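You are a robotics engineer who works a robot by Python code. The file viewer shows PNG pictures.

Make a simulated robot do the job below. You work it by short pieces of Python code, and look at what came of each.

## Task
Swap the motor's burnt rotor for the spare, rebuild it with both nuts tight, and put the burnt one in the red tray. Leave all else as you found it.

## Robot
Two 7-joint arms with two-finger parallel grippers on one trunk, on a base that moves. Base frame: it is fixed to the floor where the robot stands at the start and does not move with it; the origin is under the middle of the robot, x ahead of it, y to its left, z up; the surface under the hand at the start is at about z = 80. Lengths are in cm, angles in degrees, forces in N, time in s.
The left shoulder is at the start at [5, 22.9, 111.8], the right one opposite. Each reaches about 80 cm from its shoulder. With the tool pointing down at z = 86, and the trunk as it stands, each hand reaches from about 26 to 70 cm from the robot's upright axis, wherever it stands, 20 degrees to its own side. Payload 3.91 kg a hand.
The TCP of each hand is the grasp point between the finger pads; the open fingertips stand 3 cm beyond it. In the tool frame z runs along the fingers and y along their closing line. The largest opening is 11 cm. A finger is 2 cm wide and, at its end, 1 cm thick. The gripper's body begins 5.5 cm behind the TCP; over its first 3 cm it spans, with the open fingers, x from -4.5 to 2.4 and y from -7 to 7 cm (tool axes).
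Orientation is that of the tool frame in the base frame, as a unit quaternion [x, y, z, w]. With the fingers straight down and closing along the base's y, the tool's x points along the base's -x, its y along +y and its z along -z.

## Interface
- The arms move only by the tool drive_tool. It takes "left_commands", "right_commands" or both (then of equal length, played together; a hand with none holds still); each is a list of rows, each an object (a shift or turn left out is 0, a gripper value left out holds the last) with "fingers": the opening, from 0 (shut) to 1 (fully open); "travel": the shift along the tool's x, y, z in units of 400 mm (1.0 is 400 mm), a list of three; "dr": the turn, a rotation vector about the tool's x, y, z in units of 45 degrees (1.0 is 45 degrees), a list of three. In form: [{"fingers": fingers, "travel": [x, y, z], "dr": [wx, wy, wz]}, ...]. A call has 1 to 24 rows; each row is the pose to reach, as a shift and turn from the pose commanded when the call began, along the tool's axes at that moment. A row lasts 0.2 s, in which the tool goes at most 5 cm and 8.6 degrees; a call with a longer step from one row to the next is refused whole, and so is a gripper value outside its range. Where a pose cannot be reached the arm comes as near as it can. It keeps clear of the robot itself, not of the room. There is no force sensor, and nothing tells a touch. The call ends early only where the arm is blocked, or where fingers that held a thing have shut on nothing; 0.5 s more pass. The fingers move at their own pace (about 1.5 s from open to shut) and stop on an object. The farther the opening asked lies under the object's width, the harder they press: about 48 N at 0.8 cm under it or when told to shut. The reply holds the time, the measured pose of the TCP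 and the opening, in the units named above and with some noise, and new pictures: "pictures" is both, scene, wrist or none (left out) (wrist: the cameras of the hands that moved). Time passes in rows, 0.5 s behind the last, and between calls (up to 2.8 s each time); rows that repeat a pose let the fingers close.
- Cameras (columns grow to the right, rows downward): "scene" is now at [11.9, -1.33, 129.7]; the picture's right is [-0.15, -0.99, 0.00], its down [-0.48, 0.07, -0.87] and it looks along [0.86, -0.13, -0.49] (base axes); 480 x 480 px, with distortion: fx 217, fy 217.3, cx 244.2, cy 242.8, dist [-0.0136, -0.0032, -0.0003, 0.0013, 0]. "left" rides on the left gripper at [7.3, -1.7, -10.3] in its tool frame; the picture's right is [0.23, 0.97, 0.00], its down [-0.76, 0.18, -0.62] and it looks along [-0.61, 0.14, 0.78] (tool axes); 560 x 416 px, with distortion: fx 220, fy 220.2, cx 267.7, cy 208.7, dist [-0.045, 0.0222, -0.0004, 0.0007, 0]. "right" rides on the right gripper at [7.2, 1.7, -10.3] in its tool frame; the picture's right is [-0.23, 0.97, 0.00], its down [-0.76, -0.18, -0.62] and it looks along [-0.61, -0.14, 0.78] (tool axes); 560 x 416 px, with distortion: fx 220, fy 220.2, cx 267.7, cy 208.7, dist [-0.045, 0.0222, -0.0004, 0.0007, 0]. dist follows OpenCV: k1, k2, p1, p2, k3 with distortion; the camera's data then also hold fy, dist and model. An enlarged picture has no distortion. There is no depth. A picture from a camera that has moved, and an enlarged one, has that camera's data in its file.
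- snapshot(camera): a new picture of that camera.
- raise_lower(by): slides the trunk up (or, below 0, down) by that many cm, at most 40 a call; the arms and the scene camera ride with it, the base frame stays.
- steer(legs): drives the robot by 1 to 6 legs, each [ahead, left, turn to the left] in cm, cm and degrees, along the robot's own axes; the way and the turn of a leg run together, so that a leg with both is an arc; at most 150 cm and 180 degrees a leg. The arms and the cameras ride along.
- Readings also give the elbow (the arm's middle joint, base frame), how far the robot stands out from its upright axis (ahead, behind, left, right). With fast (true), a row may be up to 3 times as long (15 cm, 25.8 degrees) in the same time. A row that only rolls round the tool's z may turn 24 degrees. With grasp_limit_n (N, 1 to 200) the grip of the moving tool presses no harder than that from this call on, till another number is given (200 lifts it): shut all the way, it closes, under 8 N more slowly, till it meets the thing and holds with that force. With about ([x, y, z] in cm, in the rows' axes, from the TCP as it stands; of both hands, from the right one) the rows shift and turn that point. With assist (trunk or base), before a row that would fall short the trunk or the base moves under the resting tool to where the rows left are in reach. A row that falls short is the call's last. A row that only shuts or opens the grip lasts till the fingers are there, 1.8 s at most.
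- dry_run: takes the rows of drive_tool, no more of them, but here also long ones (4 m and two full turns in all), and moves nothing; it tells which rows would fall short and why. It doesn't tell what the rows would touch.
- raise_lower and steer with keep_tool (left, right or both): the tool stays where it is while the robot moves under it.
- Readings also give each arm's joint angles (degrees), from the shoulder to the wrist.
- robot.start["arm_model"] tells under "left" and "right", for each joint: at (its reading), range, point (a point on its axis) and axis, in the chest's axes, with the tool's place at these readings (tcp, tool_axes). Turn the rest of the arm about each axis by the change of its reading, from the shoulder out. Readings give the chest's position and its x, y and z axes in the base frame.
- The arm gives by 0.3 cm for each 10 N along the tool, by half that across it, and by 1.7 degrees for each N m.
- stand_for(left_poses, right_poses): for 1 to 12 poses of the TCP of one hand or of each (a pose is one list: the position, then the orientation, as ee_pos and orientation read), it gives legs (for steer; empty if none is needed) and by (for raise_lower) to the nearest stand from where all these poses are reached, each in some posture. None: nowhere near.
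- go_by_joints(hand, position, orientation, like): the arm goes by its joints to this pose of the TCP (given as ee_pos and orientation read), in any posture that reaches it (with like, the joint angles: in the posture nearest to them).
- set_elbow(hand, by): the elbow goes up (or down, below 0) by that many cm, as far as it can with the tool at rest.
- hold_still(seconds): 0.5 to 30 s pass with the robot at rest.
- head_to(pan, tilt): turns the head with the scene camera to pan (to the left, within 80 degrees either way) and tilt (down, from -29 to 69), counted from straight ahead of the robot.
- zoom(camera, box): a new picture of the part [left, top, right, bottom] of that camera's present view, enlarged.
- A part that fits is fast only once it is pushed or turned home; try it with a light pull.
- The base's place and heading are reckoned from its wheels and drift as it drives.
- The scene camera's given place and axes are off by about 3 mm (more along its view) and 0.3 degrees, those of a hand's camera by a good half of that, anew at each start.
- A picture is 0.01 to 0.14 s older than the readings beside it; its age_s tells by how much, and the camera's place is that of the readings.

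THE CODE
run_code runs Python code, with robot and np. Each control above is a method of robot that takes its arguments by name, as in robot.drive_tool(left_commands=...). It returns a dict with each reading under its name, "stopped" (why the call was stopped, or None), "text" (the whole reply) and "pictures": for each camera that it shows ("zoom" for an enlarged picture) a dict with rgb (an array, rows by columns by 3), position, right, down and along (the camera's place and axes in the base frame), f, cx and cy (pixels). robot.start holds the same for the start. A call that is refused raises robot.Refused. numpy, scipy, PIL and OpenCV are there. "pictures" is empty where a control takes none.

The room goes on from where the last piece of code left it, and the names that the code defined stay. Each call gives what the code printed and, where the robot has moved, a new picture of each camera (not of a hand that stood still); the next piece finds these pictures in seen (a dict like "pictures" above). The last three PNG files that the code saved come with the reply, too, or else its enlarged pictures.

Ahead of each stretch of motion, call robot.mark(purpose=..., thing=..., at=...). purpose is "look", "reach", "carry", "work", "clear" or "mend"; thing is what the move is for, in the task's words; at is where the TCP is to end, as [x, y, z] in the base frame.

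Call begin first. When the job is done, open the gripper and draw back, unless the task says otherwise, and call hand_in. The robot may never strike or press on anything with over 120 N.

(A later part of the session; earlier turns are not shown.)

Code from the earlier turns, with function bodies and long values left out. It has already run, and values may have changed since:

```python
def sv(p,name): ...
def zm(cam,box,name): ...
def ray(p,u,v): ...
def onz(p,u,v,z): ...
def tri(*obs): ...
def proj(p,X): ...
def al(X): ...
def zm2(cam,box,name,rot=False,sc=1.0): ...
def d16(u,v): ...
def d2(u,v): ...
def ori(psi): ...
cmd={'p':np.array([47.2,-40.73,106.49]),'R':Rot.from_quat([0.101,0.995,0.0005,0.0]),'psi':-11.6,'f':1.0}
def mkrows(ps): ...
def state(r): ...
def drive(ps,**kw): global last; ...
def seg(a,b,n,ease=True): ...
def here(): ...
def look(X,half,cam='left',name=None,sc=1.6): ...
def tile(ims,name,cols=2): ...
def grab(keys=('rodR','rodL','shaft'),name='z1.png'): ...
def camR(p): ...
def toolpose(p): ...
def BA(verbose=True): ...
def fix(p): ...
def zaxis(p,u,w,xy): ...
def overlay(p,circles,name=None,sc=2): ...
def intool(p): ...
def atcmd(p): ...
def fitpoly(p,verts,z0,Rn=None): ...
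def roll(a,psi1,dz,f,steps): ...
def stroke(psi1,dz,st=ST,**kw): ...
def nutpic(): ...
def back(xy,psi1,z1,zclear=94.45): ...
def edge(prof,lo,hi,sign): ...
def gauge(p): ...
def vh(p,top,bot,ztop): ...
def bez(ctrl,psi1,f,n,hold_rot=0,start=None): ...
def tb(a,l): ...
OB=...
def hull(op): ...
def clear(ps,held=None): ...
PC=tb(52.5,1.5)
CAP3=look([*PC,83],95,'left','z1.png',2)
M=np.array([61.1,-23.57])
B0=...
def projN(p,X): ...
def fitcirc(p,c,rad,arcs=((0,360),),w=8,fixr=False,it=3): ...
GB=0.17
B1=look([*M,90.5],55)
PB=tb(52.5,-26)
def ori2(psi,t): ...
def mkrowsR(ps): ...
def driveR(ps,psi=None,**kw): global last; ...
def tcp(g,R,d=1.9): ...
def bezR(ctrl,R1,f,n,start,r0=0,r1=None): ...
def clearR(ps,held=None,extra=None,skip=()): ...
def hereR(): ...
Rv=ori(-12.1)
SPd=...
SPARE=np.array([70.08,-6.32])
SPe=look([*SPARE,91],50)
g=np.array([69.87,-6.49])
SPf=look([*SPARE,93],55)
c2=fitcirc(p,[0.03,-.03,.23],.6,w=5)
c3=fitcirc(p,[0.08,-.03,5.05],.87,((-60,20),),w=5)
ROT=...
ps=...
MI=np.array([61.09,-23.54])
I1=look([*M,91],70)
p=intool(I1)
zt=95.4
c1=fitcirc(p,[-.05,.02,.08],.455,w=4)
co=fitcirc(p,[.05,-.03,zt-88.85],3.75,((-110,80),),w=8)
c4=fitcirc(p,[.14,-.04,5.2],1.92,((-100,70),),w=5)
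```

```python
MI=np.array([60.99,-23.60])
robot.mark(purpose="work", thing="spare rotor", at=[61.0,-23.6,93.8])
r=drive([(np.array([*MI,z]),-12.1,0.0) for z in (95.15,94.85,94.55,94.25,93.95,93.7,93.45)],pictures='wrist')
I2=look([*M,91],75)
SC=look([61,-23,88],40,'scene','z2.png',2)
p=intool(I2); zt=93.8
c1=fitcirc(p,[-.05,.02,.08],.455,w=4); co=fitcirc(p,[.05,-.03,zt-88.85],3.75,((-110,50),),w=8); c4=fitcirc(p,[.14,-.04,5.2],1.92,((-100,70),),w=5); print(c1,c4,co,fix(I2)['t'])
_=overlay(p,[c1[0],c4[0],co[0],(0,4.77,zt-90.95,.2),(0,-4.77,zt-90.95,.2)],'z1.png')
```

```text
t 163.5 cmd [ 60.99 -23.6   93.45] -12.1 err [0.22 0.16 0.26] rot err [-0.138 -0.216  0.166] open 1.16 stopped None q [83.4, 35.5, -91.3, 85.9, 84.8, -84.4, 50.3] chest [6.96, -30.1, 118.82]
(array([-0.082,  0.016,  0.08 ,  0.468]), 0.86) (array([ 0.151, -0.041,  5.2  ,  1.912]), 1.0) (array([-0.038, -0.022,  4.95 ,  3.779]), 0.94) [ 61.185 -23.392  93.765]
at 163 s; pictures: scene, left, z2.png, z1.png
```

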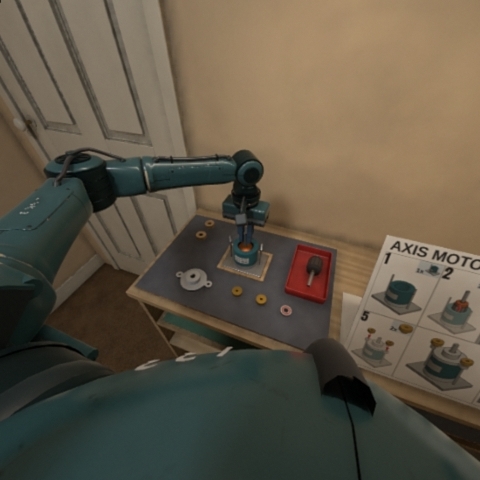

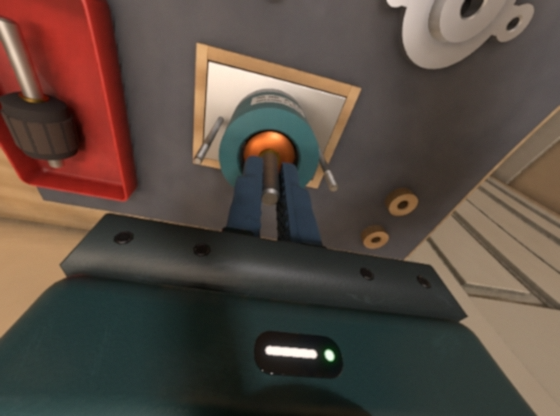

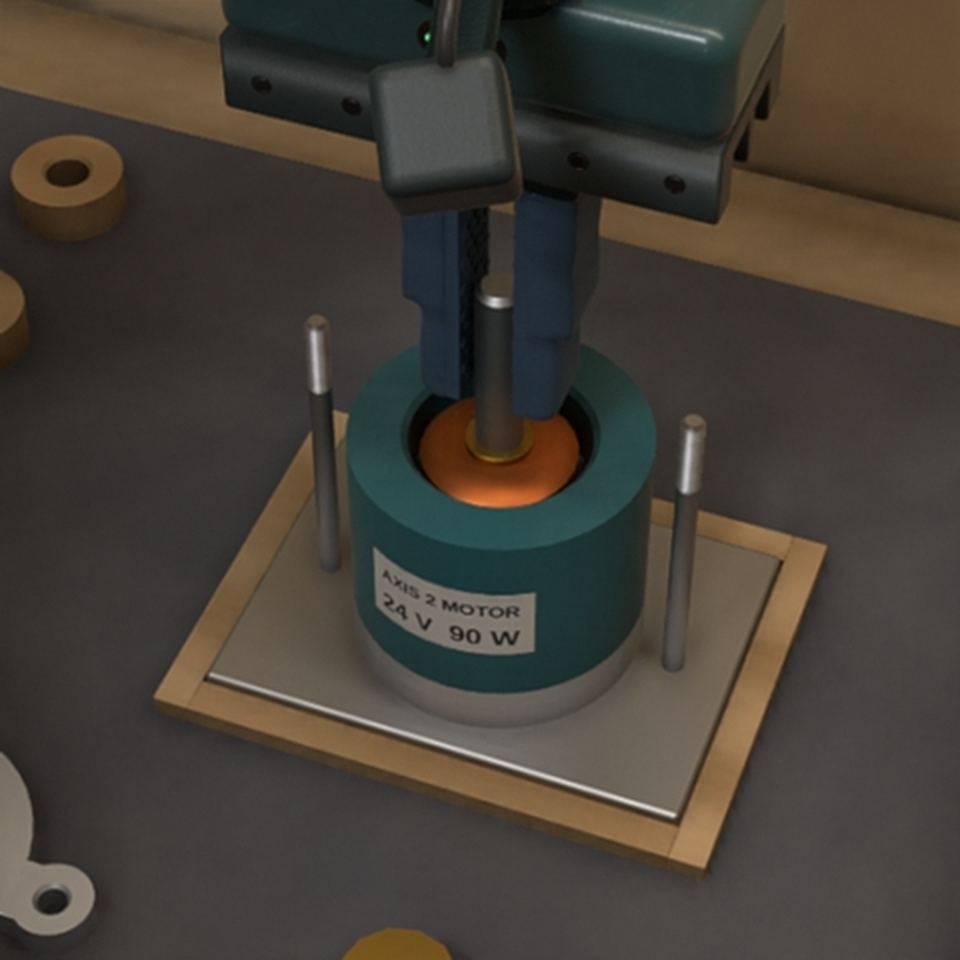

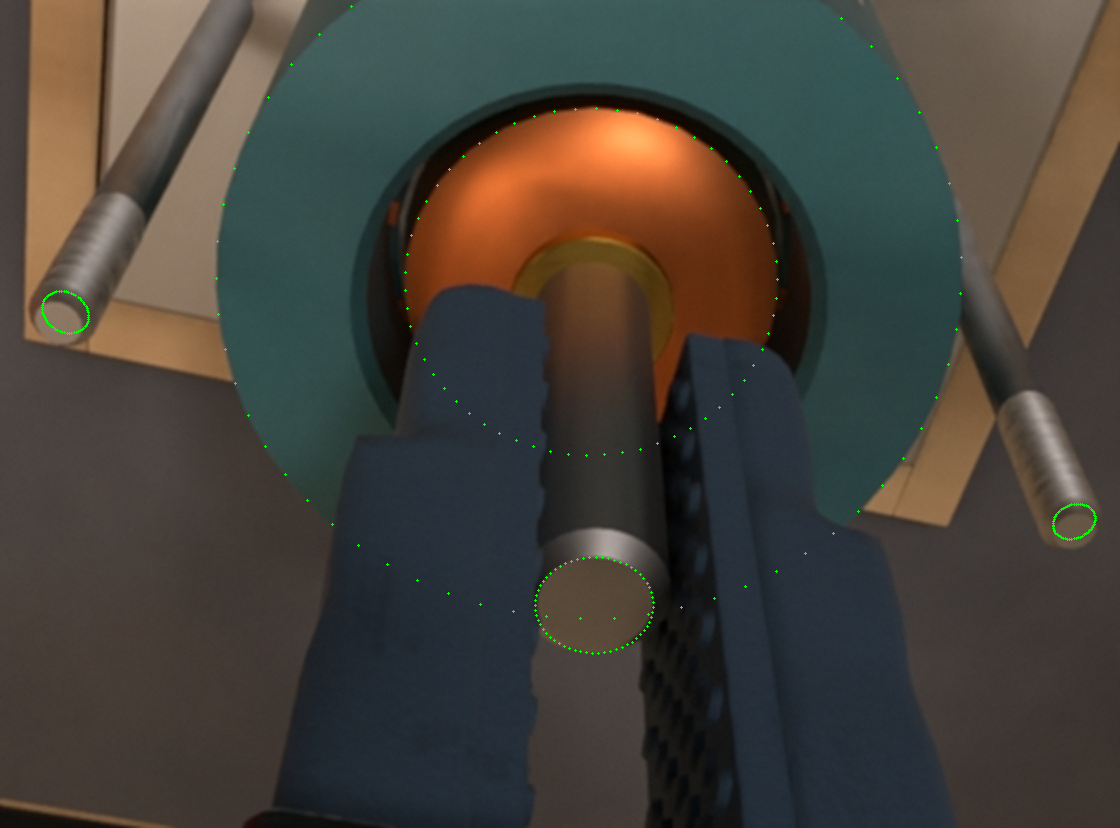

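```python
robot.mark(purpose="clear", thing="spare rotor", at=[61.0,-23.6,98])
r=drive([(np.array([*MI,93.7]),-12.1,.36)])
I3=look([*M,91],75)
p=intool(I3); zt=93.7
c1=fitcirc(p,[-.05,.0,zt-93.73+.15],.6,w=9); co=fitcirc(p,[.0,-.03,zt-88.9],3.75,((-110,50),),w=8); print(c1,co)
o=overlay(p,[c1[0],co[0]],'z3.png')
OB['shaft']=(*M,.65,93.75)
up=[(np.array([*MI,94.6]),-12.1,.36),(np.array([*MI,96.2])-[.3,0,0],-12.1,.36)]
ps=up+bez([[58,-24,100],[*PB,98],[*PB,92],[*PB,86.3]],-12.1,.36,9,start=up[-1])
if clear(ps)>0.5:
    robot.mark(purpose="reach", thing="bearing", at=[*map(float,PB),84.4])
    r=drive(ps,pictures='wrist')
    B6=look([*PB,82],55); p=intool(B6); cb=fitcirc(p,[0.06,-.04,86.3-82.02],1.38,w=10); print('bearing',cb,fix(B6)['t'])
    _=overlay(p,[cb[0]],'z1.png')
    SCn=look([61,-23,88],40,'scene','z2.png',2)
```

```text
t 164.2 cmd [ 60.99 -23.6   93.7 ] -12.1 err [ 0.01 -0.05 -0.04] rot err [-0.138 -0.216  0.166] open 3.96 stopped None q [83.5, 35.6, -91.2, 86.3, 84.9, -84.5, 50.6] chest [6.96, -30.11, 118.81]
(array([-0.026,  0.026,  0.12 ,  0.594]), 0.99) (array([-0.018,  0.018,  4.8  ,  3.716]), 0.87)
{'body': 2.03, 'rodR': 1.34, 'PR': 2.62, 'rodL': 1.55, 'PL': 9.4, 'brg': 1.38, 'cap': 14.17, 'ring': 16.8, 'shaft': 0.61}
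t 166.8 cmd [ 45.82  -36.507  86.3  ] -12.1 err [-0.05   0.317  0.16 ] rot err [-0.138 -0.216  0.166] open 3.96 stopped None q [76.4, 18.4, -99.0, 99.9, 74.6, -79.4, 83.6] chest [6.96, -30.11, 118.82]
bearing (array([ 0.024, -0.086,  4.28 ,  1.252]), 0.68) [ 45.87  -36.341  86.399]
at 167 s; pictures: scene, left, z3.png, z1.png, z2.png
```

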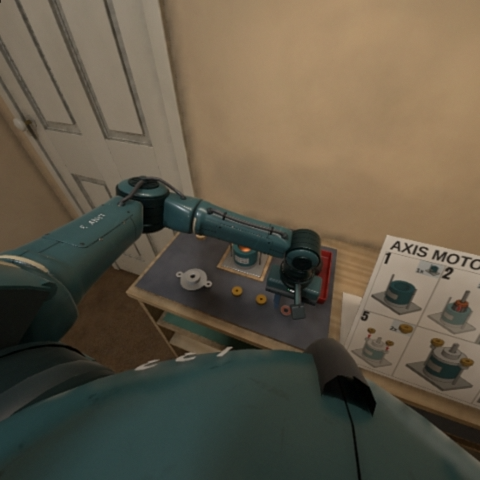

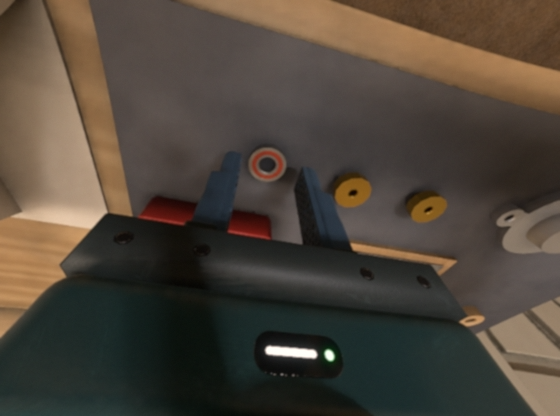

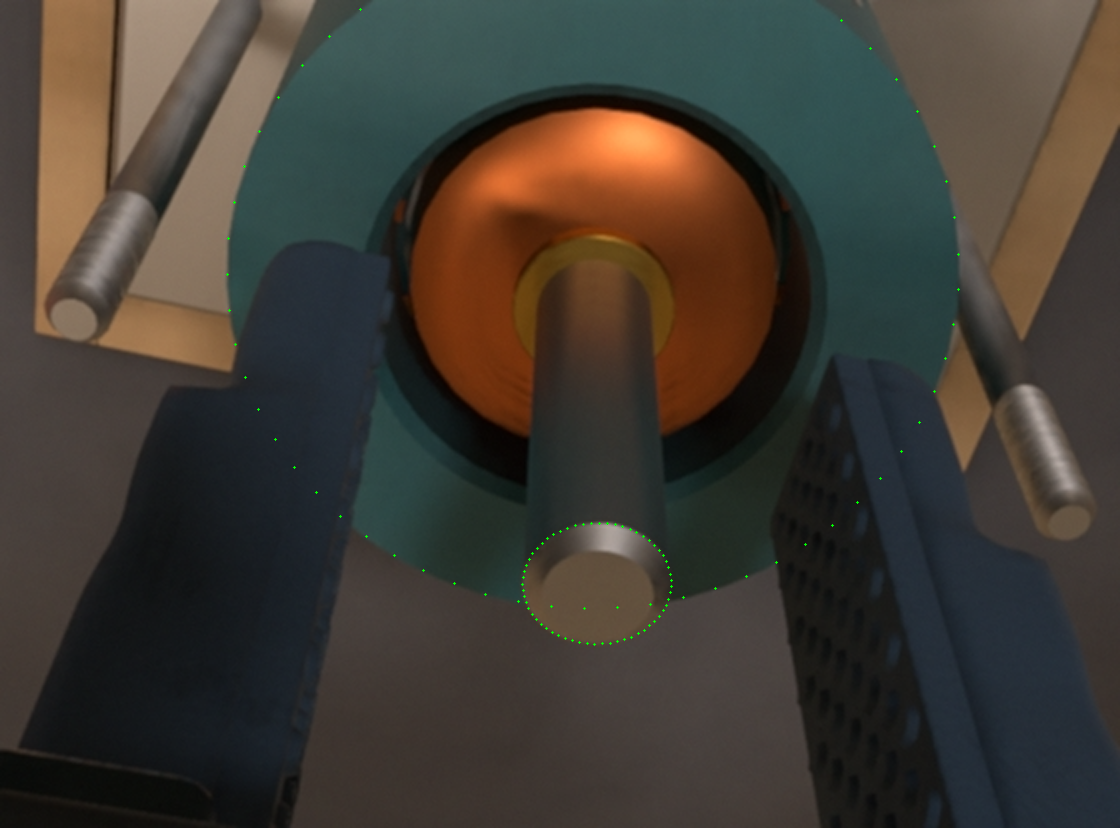

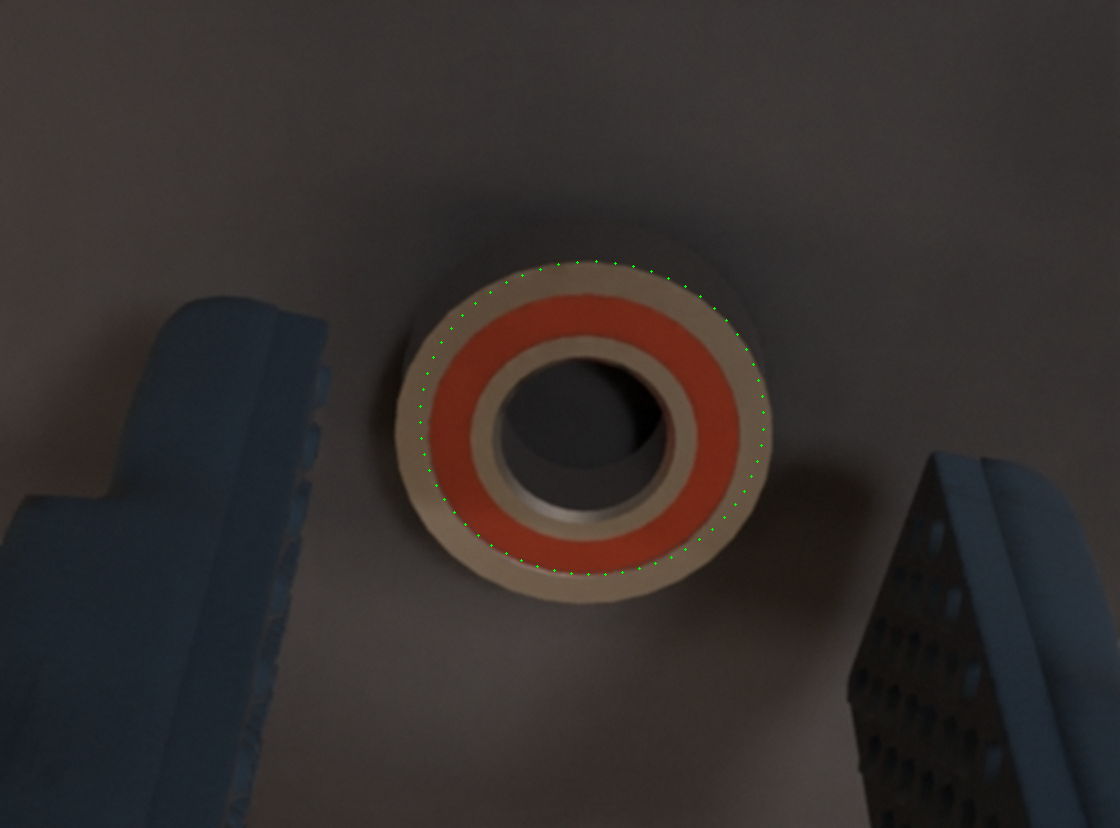

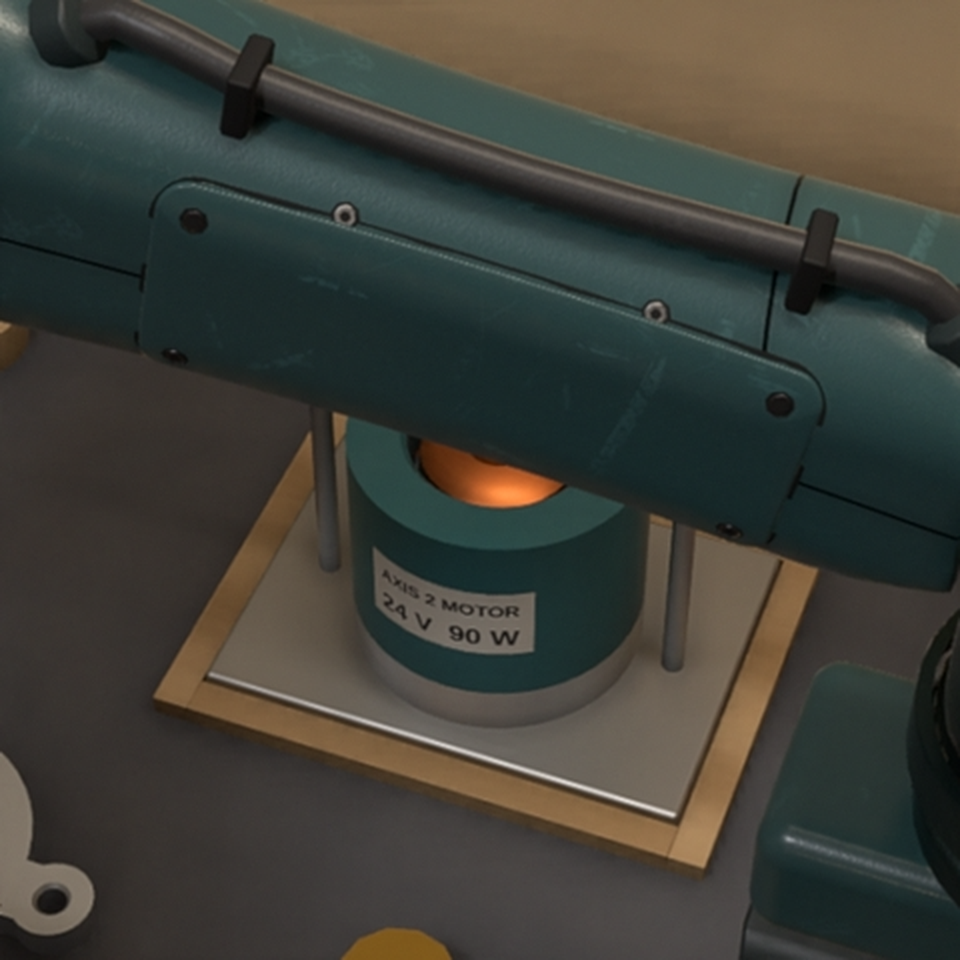

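```python
p=intool(B6); cb=fitcirc(p,onz(p,*d2(584,437),4.35),1.38,w=4); print(cb)
d=cmd['R'].apply([cb[0][0],cb[0][1]+.03,0])[:2]; g=PB+d; print(g)
r=drive([(np.array([*g,z]),-12.1,.36) for z in (85.6,84.8,84.38)])
B7=look([*PB,82],55); print(fitcirc(intool(B7),[0,-.03,2.42],1.38,w=6))
r=drive([(cmd['p'],-12.1,GB)])
B8=look([*PB,82],55); cb=fitcirc(intool(B8),[0,-.03,2.42],1.38,((-70,70),(130,240)),w=6); print(cb)
robot.mark(purpose="carry", thing="bearing", at=[61.0,-23.6,92.0])
ps=bez([[*g,96],[53,-30,101],[*MI,101.5],[*MI,97.9]],-12.1,GB,11)
if r['left_opening']>2.3 and clear(ps,2.8)>0.5:
    r=drive(ps,pictures='wrist')
    B9=look([*M,93],55); p=intool(B9)
    cb=fitcirc(p,cb[0][:3],1.38,((-70,70),(130,240)),w=4); print(cb)
    zt=97.9
    _=overlay(p,[cb[0],(0,0,zt-93.58,.6),(0.143,-.013,zt-93.73+5.12,1.91)],'z1.png')
    SC=look([61,-23.5,93],25,'scene','z2.png',2)
```

```text
(array([-0.151, -0.106,  4.35 ,  1.387]), 1.0)
[ 45.952 -36.613]
t 167.7 cmd [ 45.952 -36.613  84.38 ] -12.1 err [0.108 0.113 0.   ] rot err [-0.138 -0.216  0.052] open 3.96 stopped None q [74.4, 17.5, -100.0, 97.4, 72.8, -77.7, 82.6] chest [6.96, -30.12, 118.82]
(array([-0.012, -0.1  ,  2.42 ,  1.334]), 0.78)
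t 168.5 cmd [ 45.952 -36.613  84.38 ] -12.1 err [-0.132  0.063  0.08 ] rot err [-0.138 -0.216  0.166] open 2.67 stopped None q [74.5, 17.6, -99.9, 97.5, 72.8, -77.8, 82.7] chest [6.95, -30.11, 118.82]
(array([ 0.101, -0.027,  2.42 ,  1.381]), 1.0)
{'body': 6.0, 'rodR': 4.35, 'PR': 2.84, 'rodL': 4.44, 'PL': 9.35, 'brg': -0.06, 'cap': 16.88, 'ring': 19.51, 'shaft': 1.35}
at 169 s; pictures: scene, left, 340_zoom.png, 343_zoom.png
```

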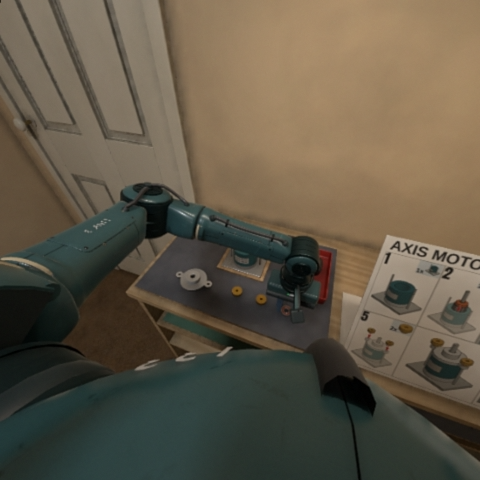

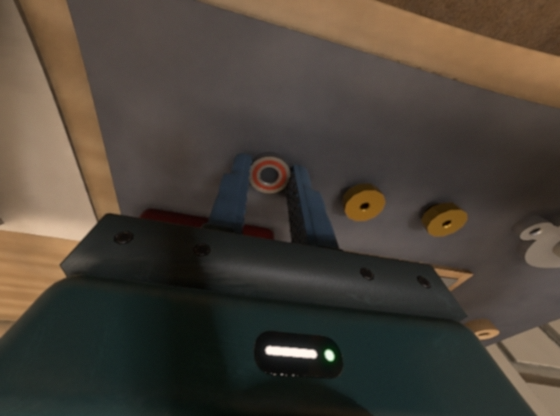

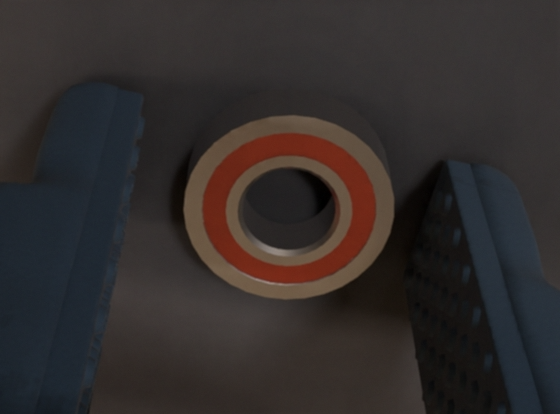

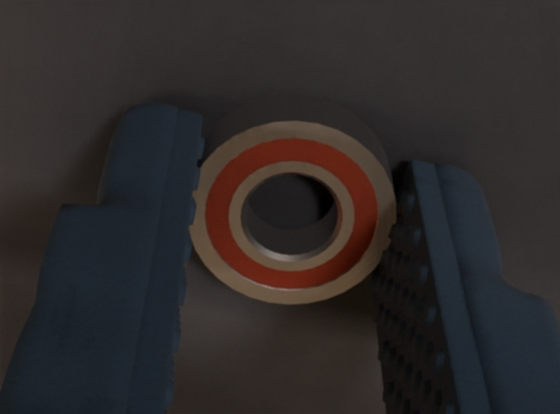

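```python
OB.pop('brg')
MB=MI+cmd['R'].apply([-.1,.03,0])[:2]
ps=bez([[*g,96],[53,-30,101],[*MB,101.5],[*MB,97.9]],-12.1,GB,11)
if clear(ps,2.8)>0.5:
    r=drive(ps,pictures='wrist')
    B9=look([*M,92.5],60); p=intool(B9)
    cb=fitcirc(p,cb[0][:3],1.38,((-70,70),(130,240)),w=4); print(cb)
    zt=97.9
    c4=fitcirc(p,[.2,-.04,zt-93.73+5.12],1.91,((-100,70),),w=7); print(c4,fix(B9)['t'])
    _=overlay(p,[cb[0],(.1,-.03,zt-93.58,.6),c4[0]],'z1.png')
    SC=look([61,-23.5,93],25,'scene','z2.png',2)
    B9w=look([*M,92.5],75,'left','z3.png',2)
```

```text
{'body': 6.0, 'rodR': 4.36, 'PR': 2.84, 'rodL': 4.43, 'PL': 9.35, 'cap': 16.92, 'ring': 19.47, 'shaft': 1.36}
t 171.1 cmd [ 61.094 -23.592  97.9  ] -12.1 err [0.076 0.262 0.13 ] rot err [-0.114  0.012  0.052] open 2.67 stopped None q [88.0, 36.1, -89.8, 86.7, 88.5, -88.9, 50.2] chest [6.96, -30.0, 118.57]
(array([ 0.099, -0.029,  2.42 ,  1.379]), 0.98)
(array([ 0.269, -0.188,  9.29 ,  1.88 ]), 1.0) [ 61.19  -23.454  98.086]
at 171 s; pictures: scene, left, z1.png, z2.png, z3.png
```

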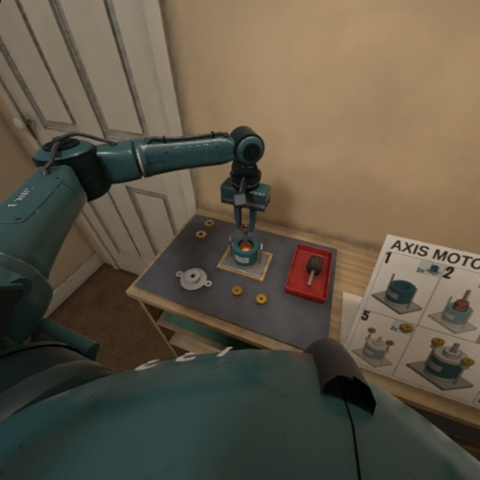

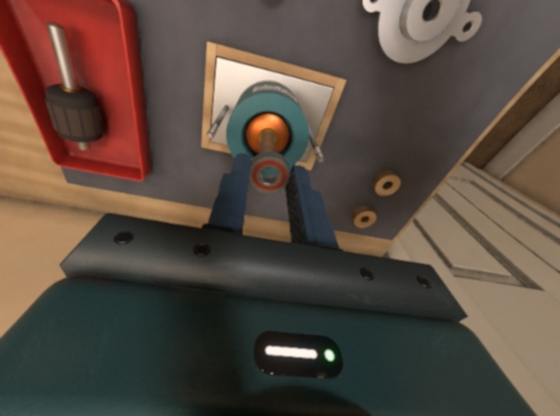

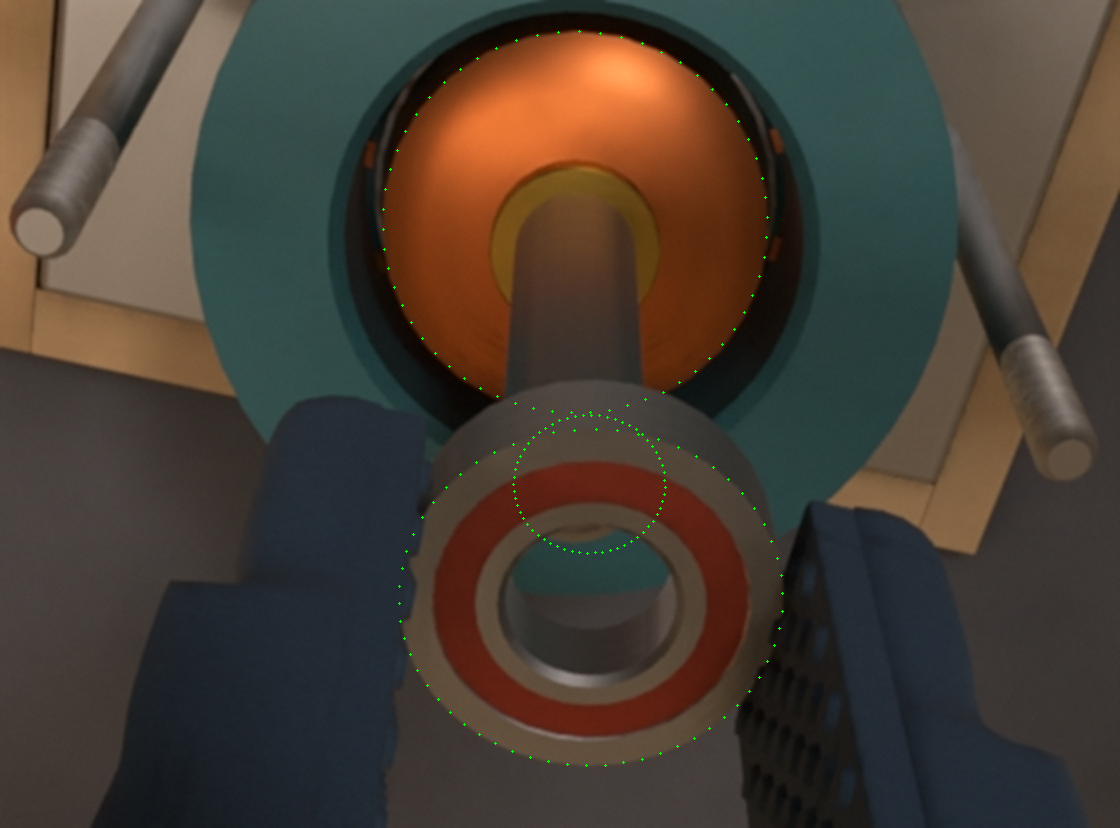

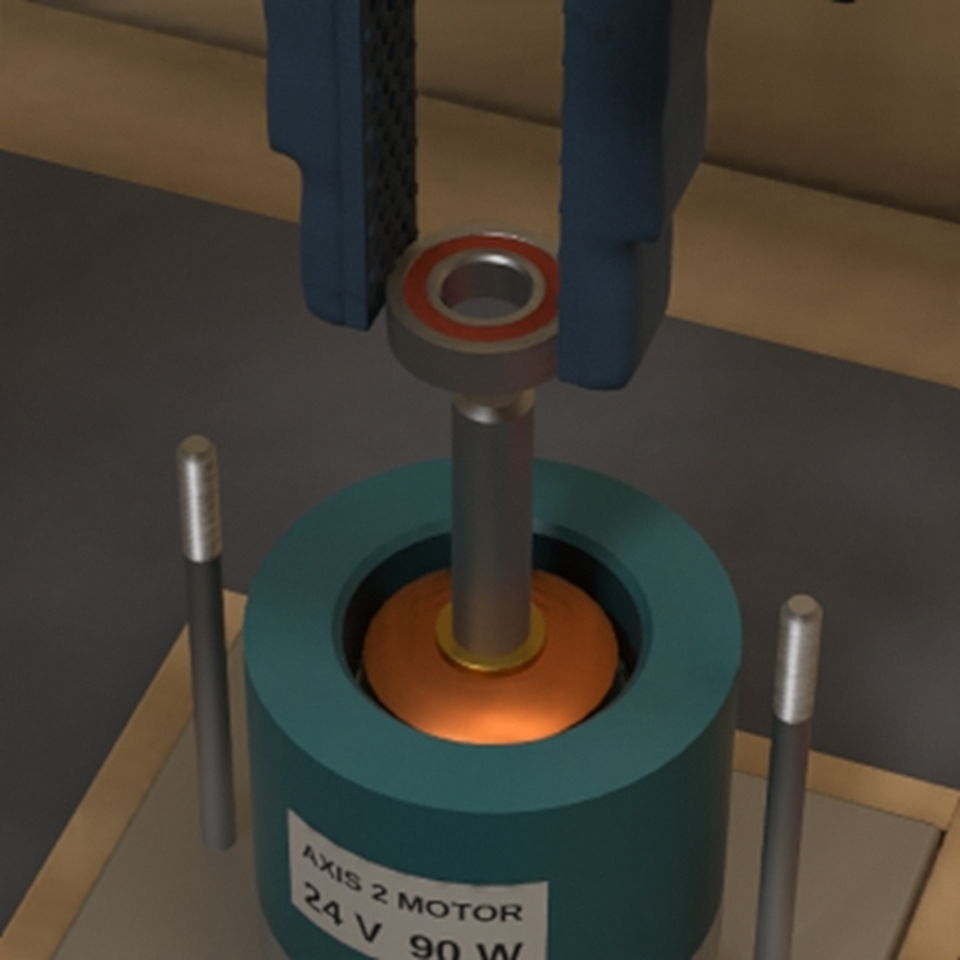

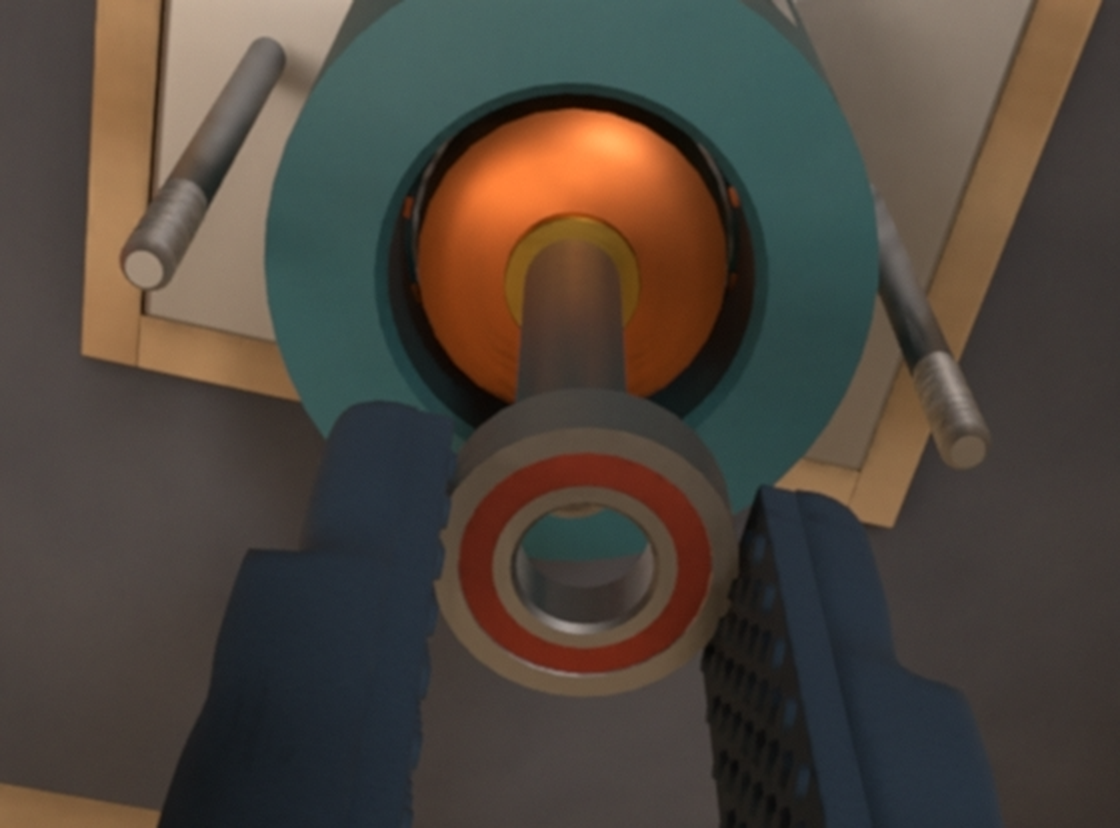

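```python
MB=MB+cmd['R'].apply([.02,-.12,0])[:2]
r=drive([(np.array([*MB,z]),-12.1,GB) for z in (97.5,97.15,96.85,96.55,96.2)],pictures='wrist')
B10=look([*M,92.5],60); p=intool(B10); zt=96.2
cb=fitcirc(p,cb[0][:3],1.38,((-70,70),(130,240)),w=4); print(cb)
c4=fitcirc(p,[.24,-.04,zt-93.73+5.12],1.9,((-100,70),),w=7); print(c4,fix(B10)['t'])
_=overlay(p,[cb[0],(.1,-.03,zt-93.58,.6),c4[0]],'z1.png')
SC=look([61,-23.5,93],25,'scene','z2.png',1.5)
```

```text
t 172.5 cmd [ 61.049 -23.705  96.2  ] -12.1 err [ 0.111  0.055 -0.05 ] rot err [-0.114  0.012  0.052] open 2.67 stopped None q [86.1, 35.6, -90.4, 86.4, 87.0, -87.1, 50.4] chest [6.96, -30.0, 118.57]
(array([ 0.102, -0.029,  2.42 ,  1.379]), 0.99)
(array([0.162, 0.017, 7.59 , 1.9  ]), 1.0) [ 61.122 -23.574  96.174]
at 173 s; pictures: scene, left, z1.png, z2.png
```

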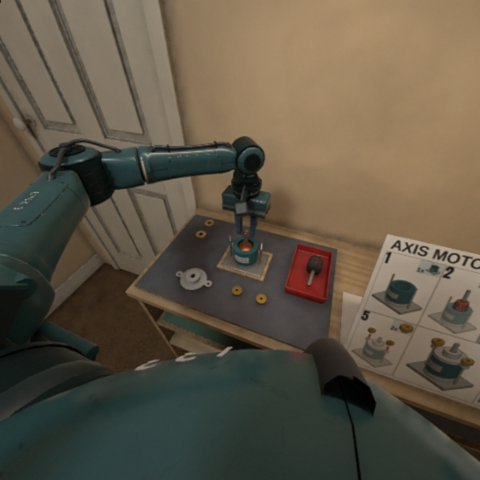

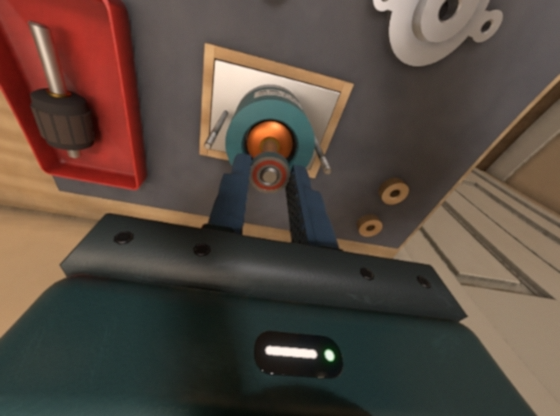

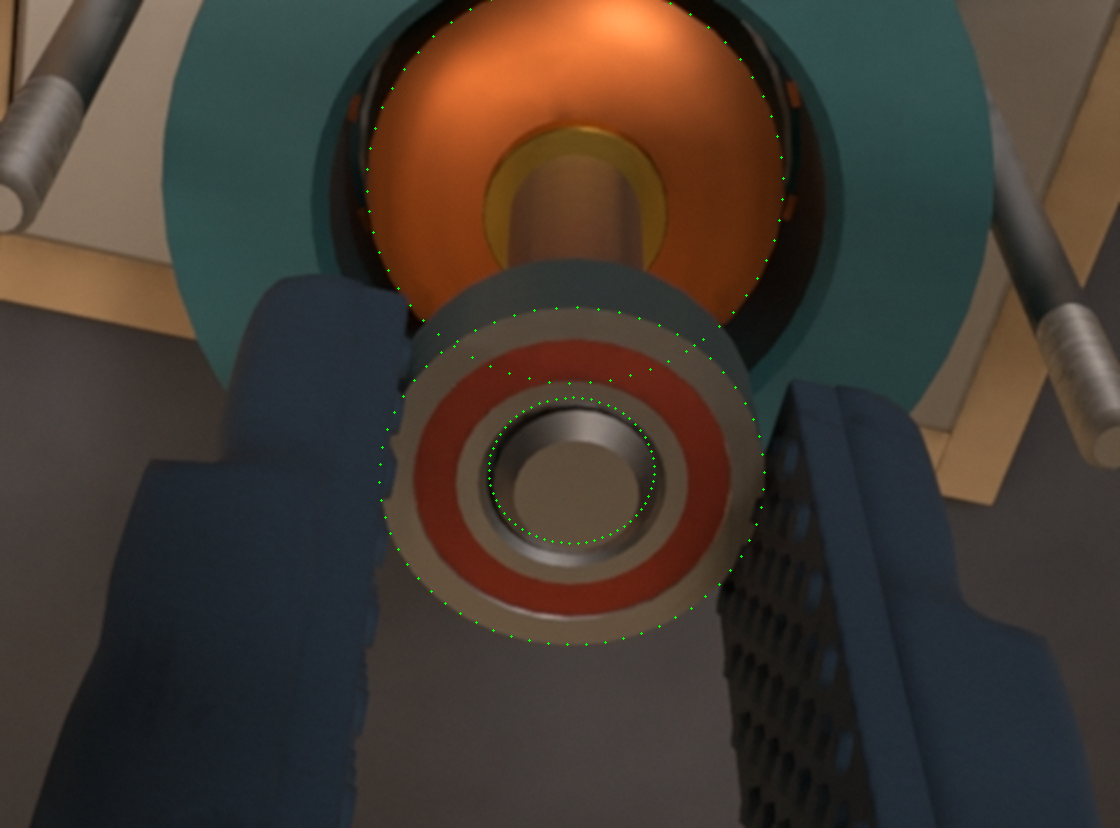

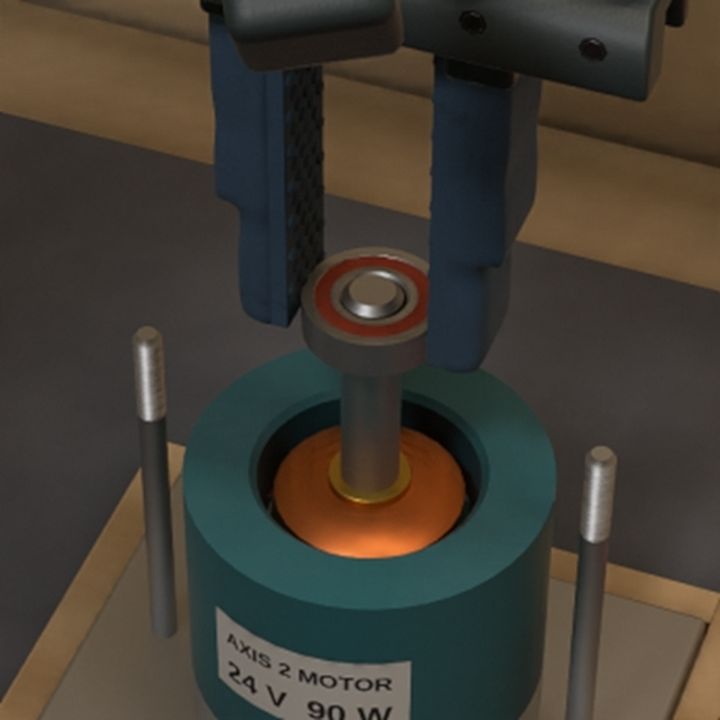

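```python
MB=MB+cmd['R'].apply([-.04,.03,0])[:2]
robot.mark(purpose="work", thing="bearing", at=[*map(float,MB),92.0])
r=drive([(np.array([*MB,z]),-12.1,GB) for z in (95.6,94.7,93.7,92.8,92.25,91.95,91.72)],pictures='wrist')
B11=look([*M,90.5],55); p=intool(B11)
cb=fitcirc(p,cb[0][:3],1.38,((-70,70),),w=4); print(cb,fix(B11)['t'])
c1=fitcirc(p,[.05,-.03,91.98-93.58],.6,((-110,80),),w=10); print(c1, 'old',fitcirc(intool(B1),[0,-.1,91.98-93.58],.6,((-110,80),),w=10))
tile([overlay(p,[cb[0],c1[0]],None,1),B1['rgb']],'z1.png')
SC=look([61,-23,88],40,'scene','z2.png',2)
```

```text
t 174.1 cmd [ 61.095 -23.684  91.72 ] -12.1 err [ 0.025 -0.006  0.33 ] rot err [-0.126 -0.102  0.052] open 2.67 stopped None q [82.6, 34.8, -93.0, 84.5, 84.6, -82.3, 49.8] chest [6.82, -30.08, 118.72]
(array([ 0.096, -0.027,  2.42 ,  1.385]), 1.0) [ 61.394 -23.575  92.217]
(array([ 0.118, -0.083, -1.6  ,  0.589]), 0.97) old (array([ 0.053, -0.131, -1.6  ,  0.587]), 1.0)
at 174 s; pictures: scene, left, z1.png, z2.png
```

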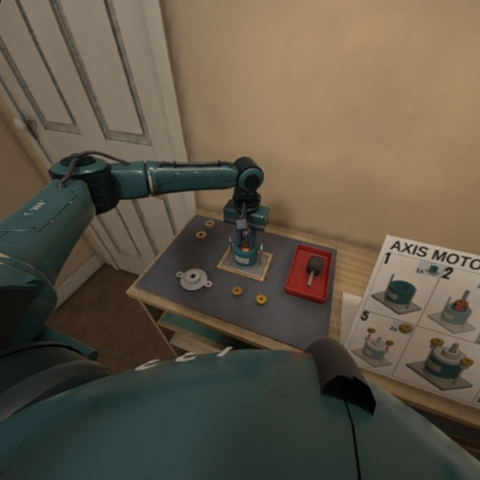

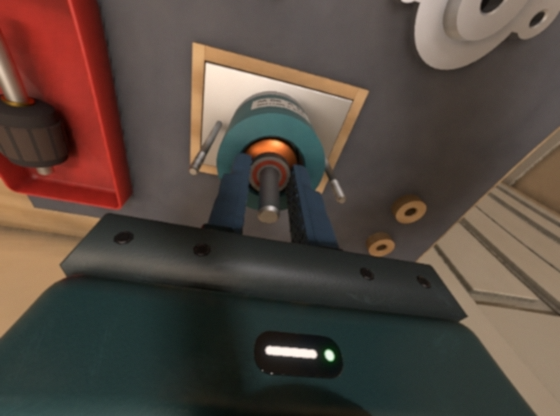

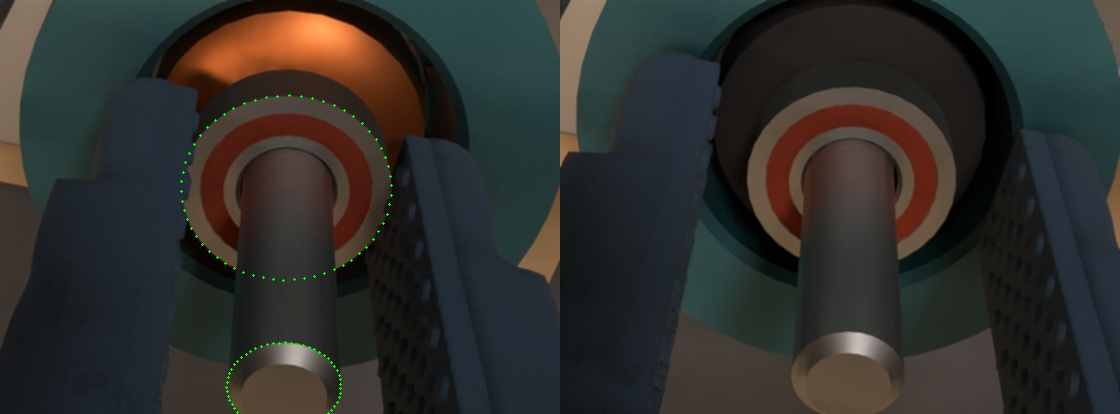

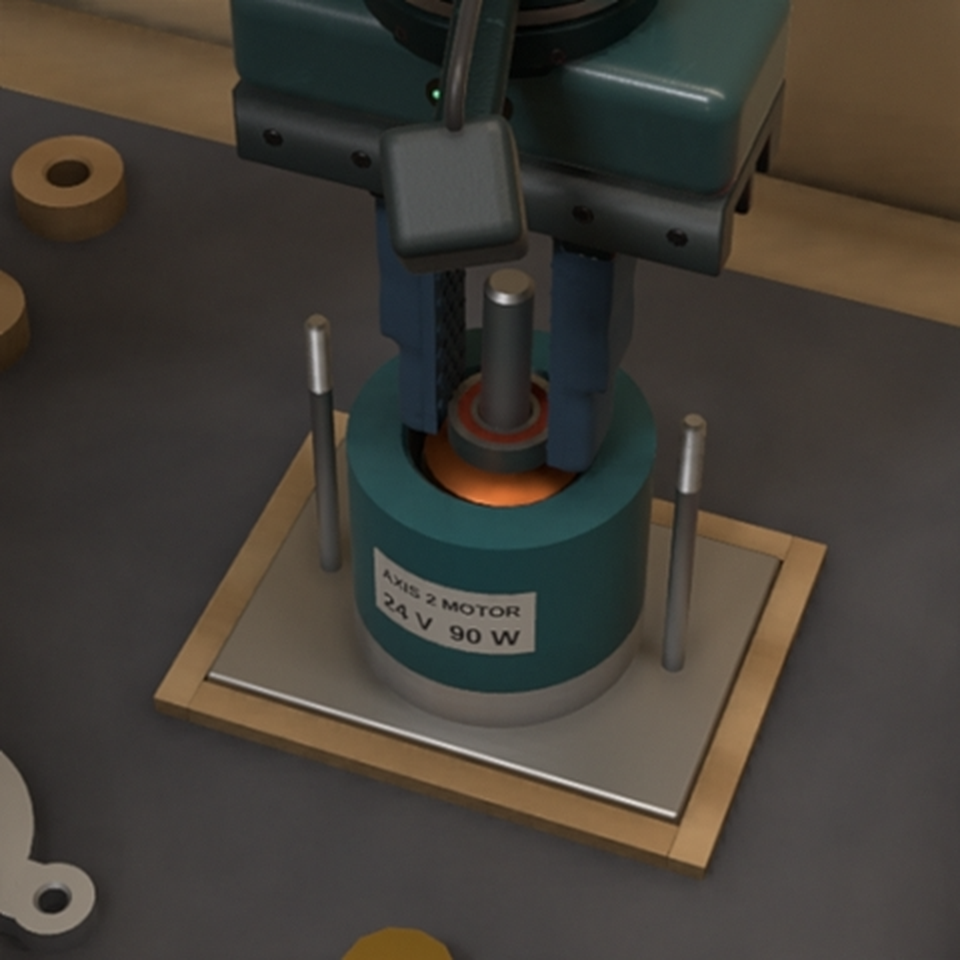

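```python
robot.mark(purpose="clear", thing="bearing", at=[61.0,-23.6,98])
r=drive([(np.array([*MI,91.98]),-12.1,.36)])
B12=look([*M,91],75); p=intool(B12); zt=91.98
print(fitcirc(p,[0,0,zt-93.58],.6,w=9),fitcirc(p,[0,0,2.4],1.38,((-160,130),),w=6),fitcirc(p,[0,0,zt-88.85],3.73,((-90,40),),w=8))
OB['brg']=(*M,1.4,89.6)
up=[(np.array([*MI,92.9]),-12.1,.36),(np.array([*MI,94.6]),-12.1,.36),(np.array([*MI,96.8])-[.4,-.1,0],-12.1,.47)]
ps=up+bez([[58.5,-22,100],[*PC,98],[*PC,93],[*PC,87.4]],-12.1,.47,8,start=up[-1])
if clear(ps)>0.4:
    robot.mark(purpose="reach", thing="end cap", at=[*map(float,PC),85.2])
    r=drive(ps,pictures='wrist')
    CAP5=look([*PC,83],95,'left'); p=intool(CAP5); zt=87.4-85.22
    _=overlay(p,[(0,0,zt+1.82,.8),(0,4.77,zt+3.22,.48),(0,-4.77,zt+3.22,.48)],'z1.png')
    _=overlay(intool(CAP3),[(0,0,1.82,.8),(0,4.77,3.22,.48),(0,-4.77,3.22,.48)],'z3.png')
    SCn=look([61,-23,88],40,'scene','z2.png',2)
```

```text
t 174.9 cmd [ 60.99 -23.6   91.98] -12.1 err [-0.03  0.05 -0.15] rot err [-0.114  0.012  0.052] open 3.97 stopped None q [82.6, 35.1, -93.0, 85.3, 84.5, -82.2, 50.3] chest [6.85, -30.06, 118.79]
(array([-0.04 ,  0.055, -1.6  ,  0.597]), 0.99) (array([-0.079,  0.043,  2.4  ,  1.394]), 1.0) (array([-0.05 ,  0.053,  3.13 ,  3.733]), 0.94)
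{'body': 0.31, 'rodR': 0.86, 'PR': 12.49, 'rodL': 1.07, 'PL': 8.6, 'cap': 1.12, 'ring': 15.11, 'shaft': 1.28, 'brg': 0.53}
at 175 s; pictures: scene, left, 367_zoom.png
```

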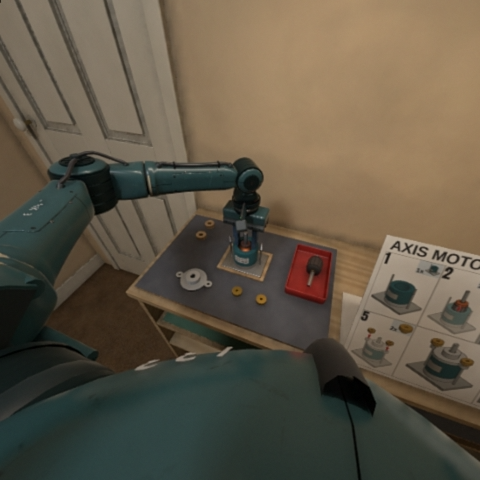

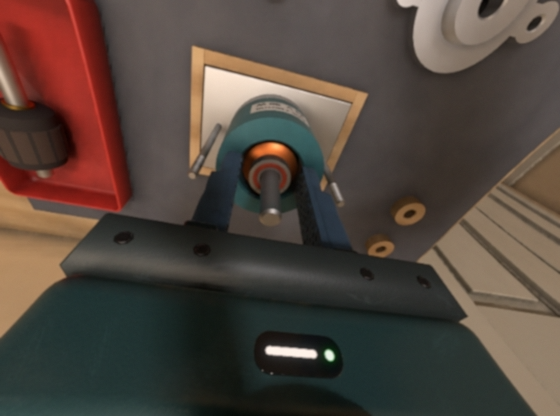

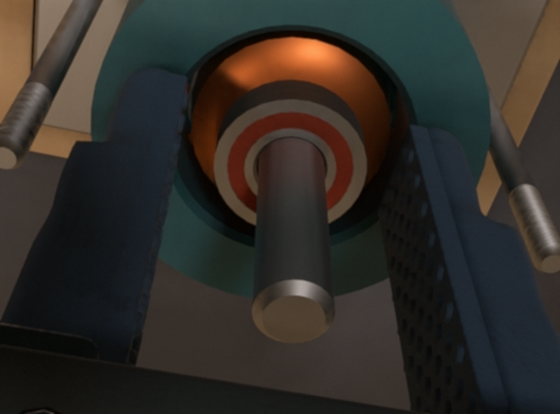

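```python
robot.mark(purpose="reach", thing="end cap", at=[*map(float,PC),85.2])
r=drive(ps,pictures='wrist')
CAP5=look([*PC,83],95,'left'); p=intool(CAP5); zt=87.4-85.22
_=overlay(p,[(0,0,zt+1.82,.8),(0,4.77,zt+3.22,.48),(0,-4.77,zt+3.22,.48)],'z1.png')
_=overlay(intool(CAP3),[(0,0,1.82,.8),(0,4.77,3.22,.48),(0,-4.77,3.22,.48)],'z3.png')
SCn=look([61,-23,88],40,'scene','z2.png',2)
```

```text
t 177.5 cmd [51.631 -9.628 87.4  ] -12.1 err [ 0.039  0.138 -0.14 ] rot err [-0.126 -0.102  0.052] open 5.18 stopped None q [74.7, 64.3, -95.4, 112.0, 76.2, -74.8, 49.3] chest [6.96, -30.15, 118.86]
at 178 s; pictures: scene, left, z1.png, z3.png, z2.png
```

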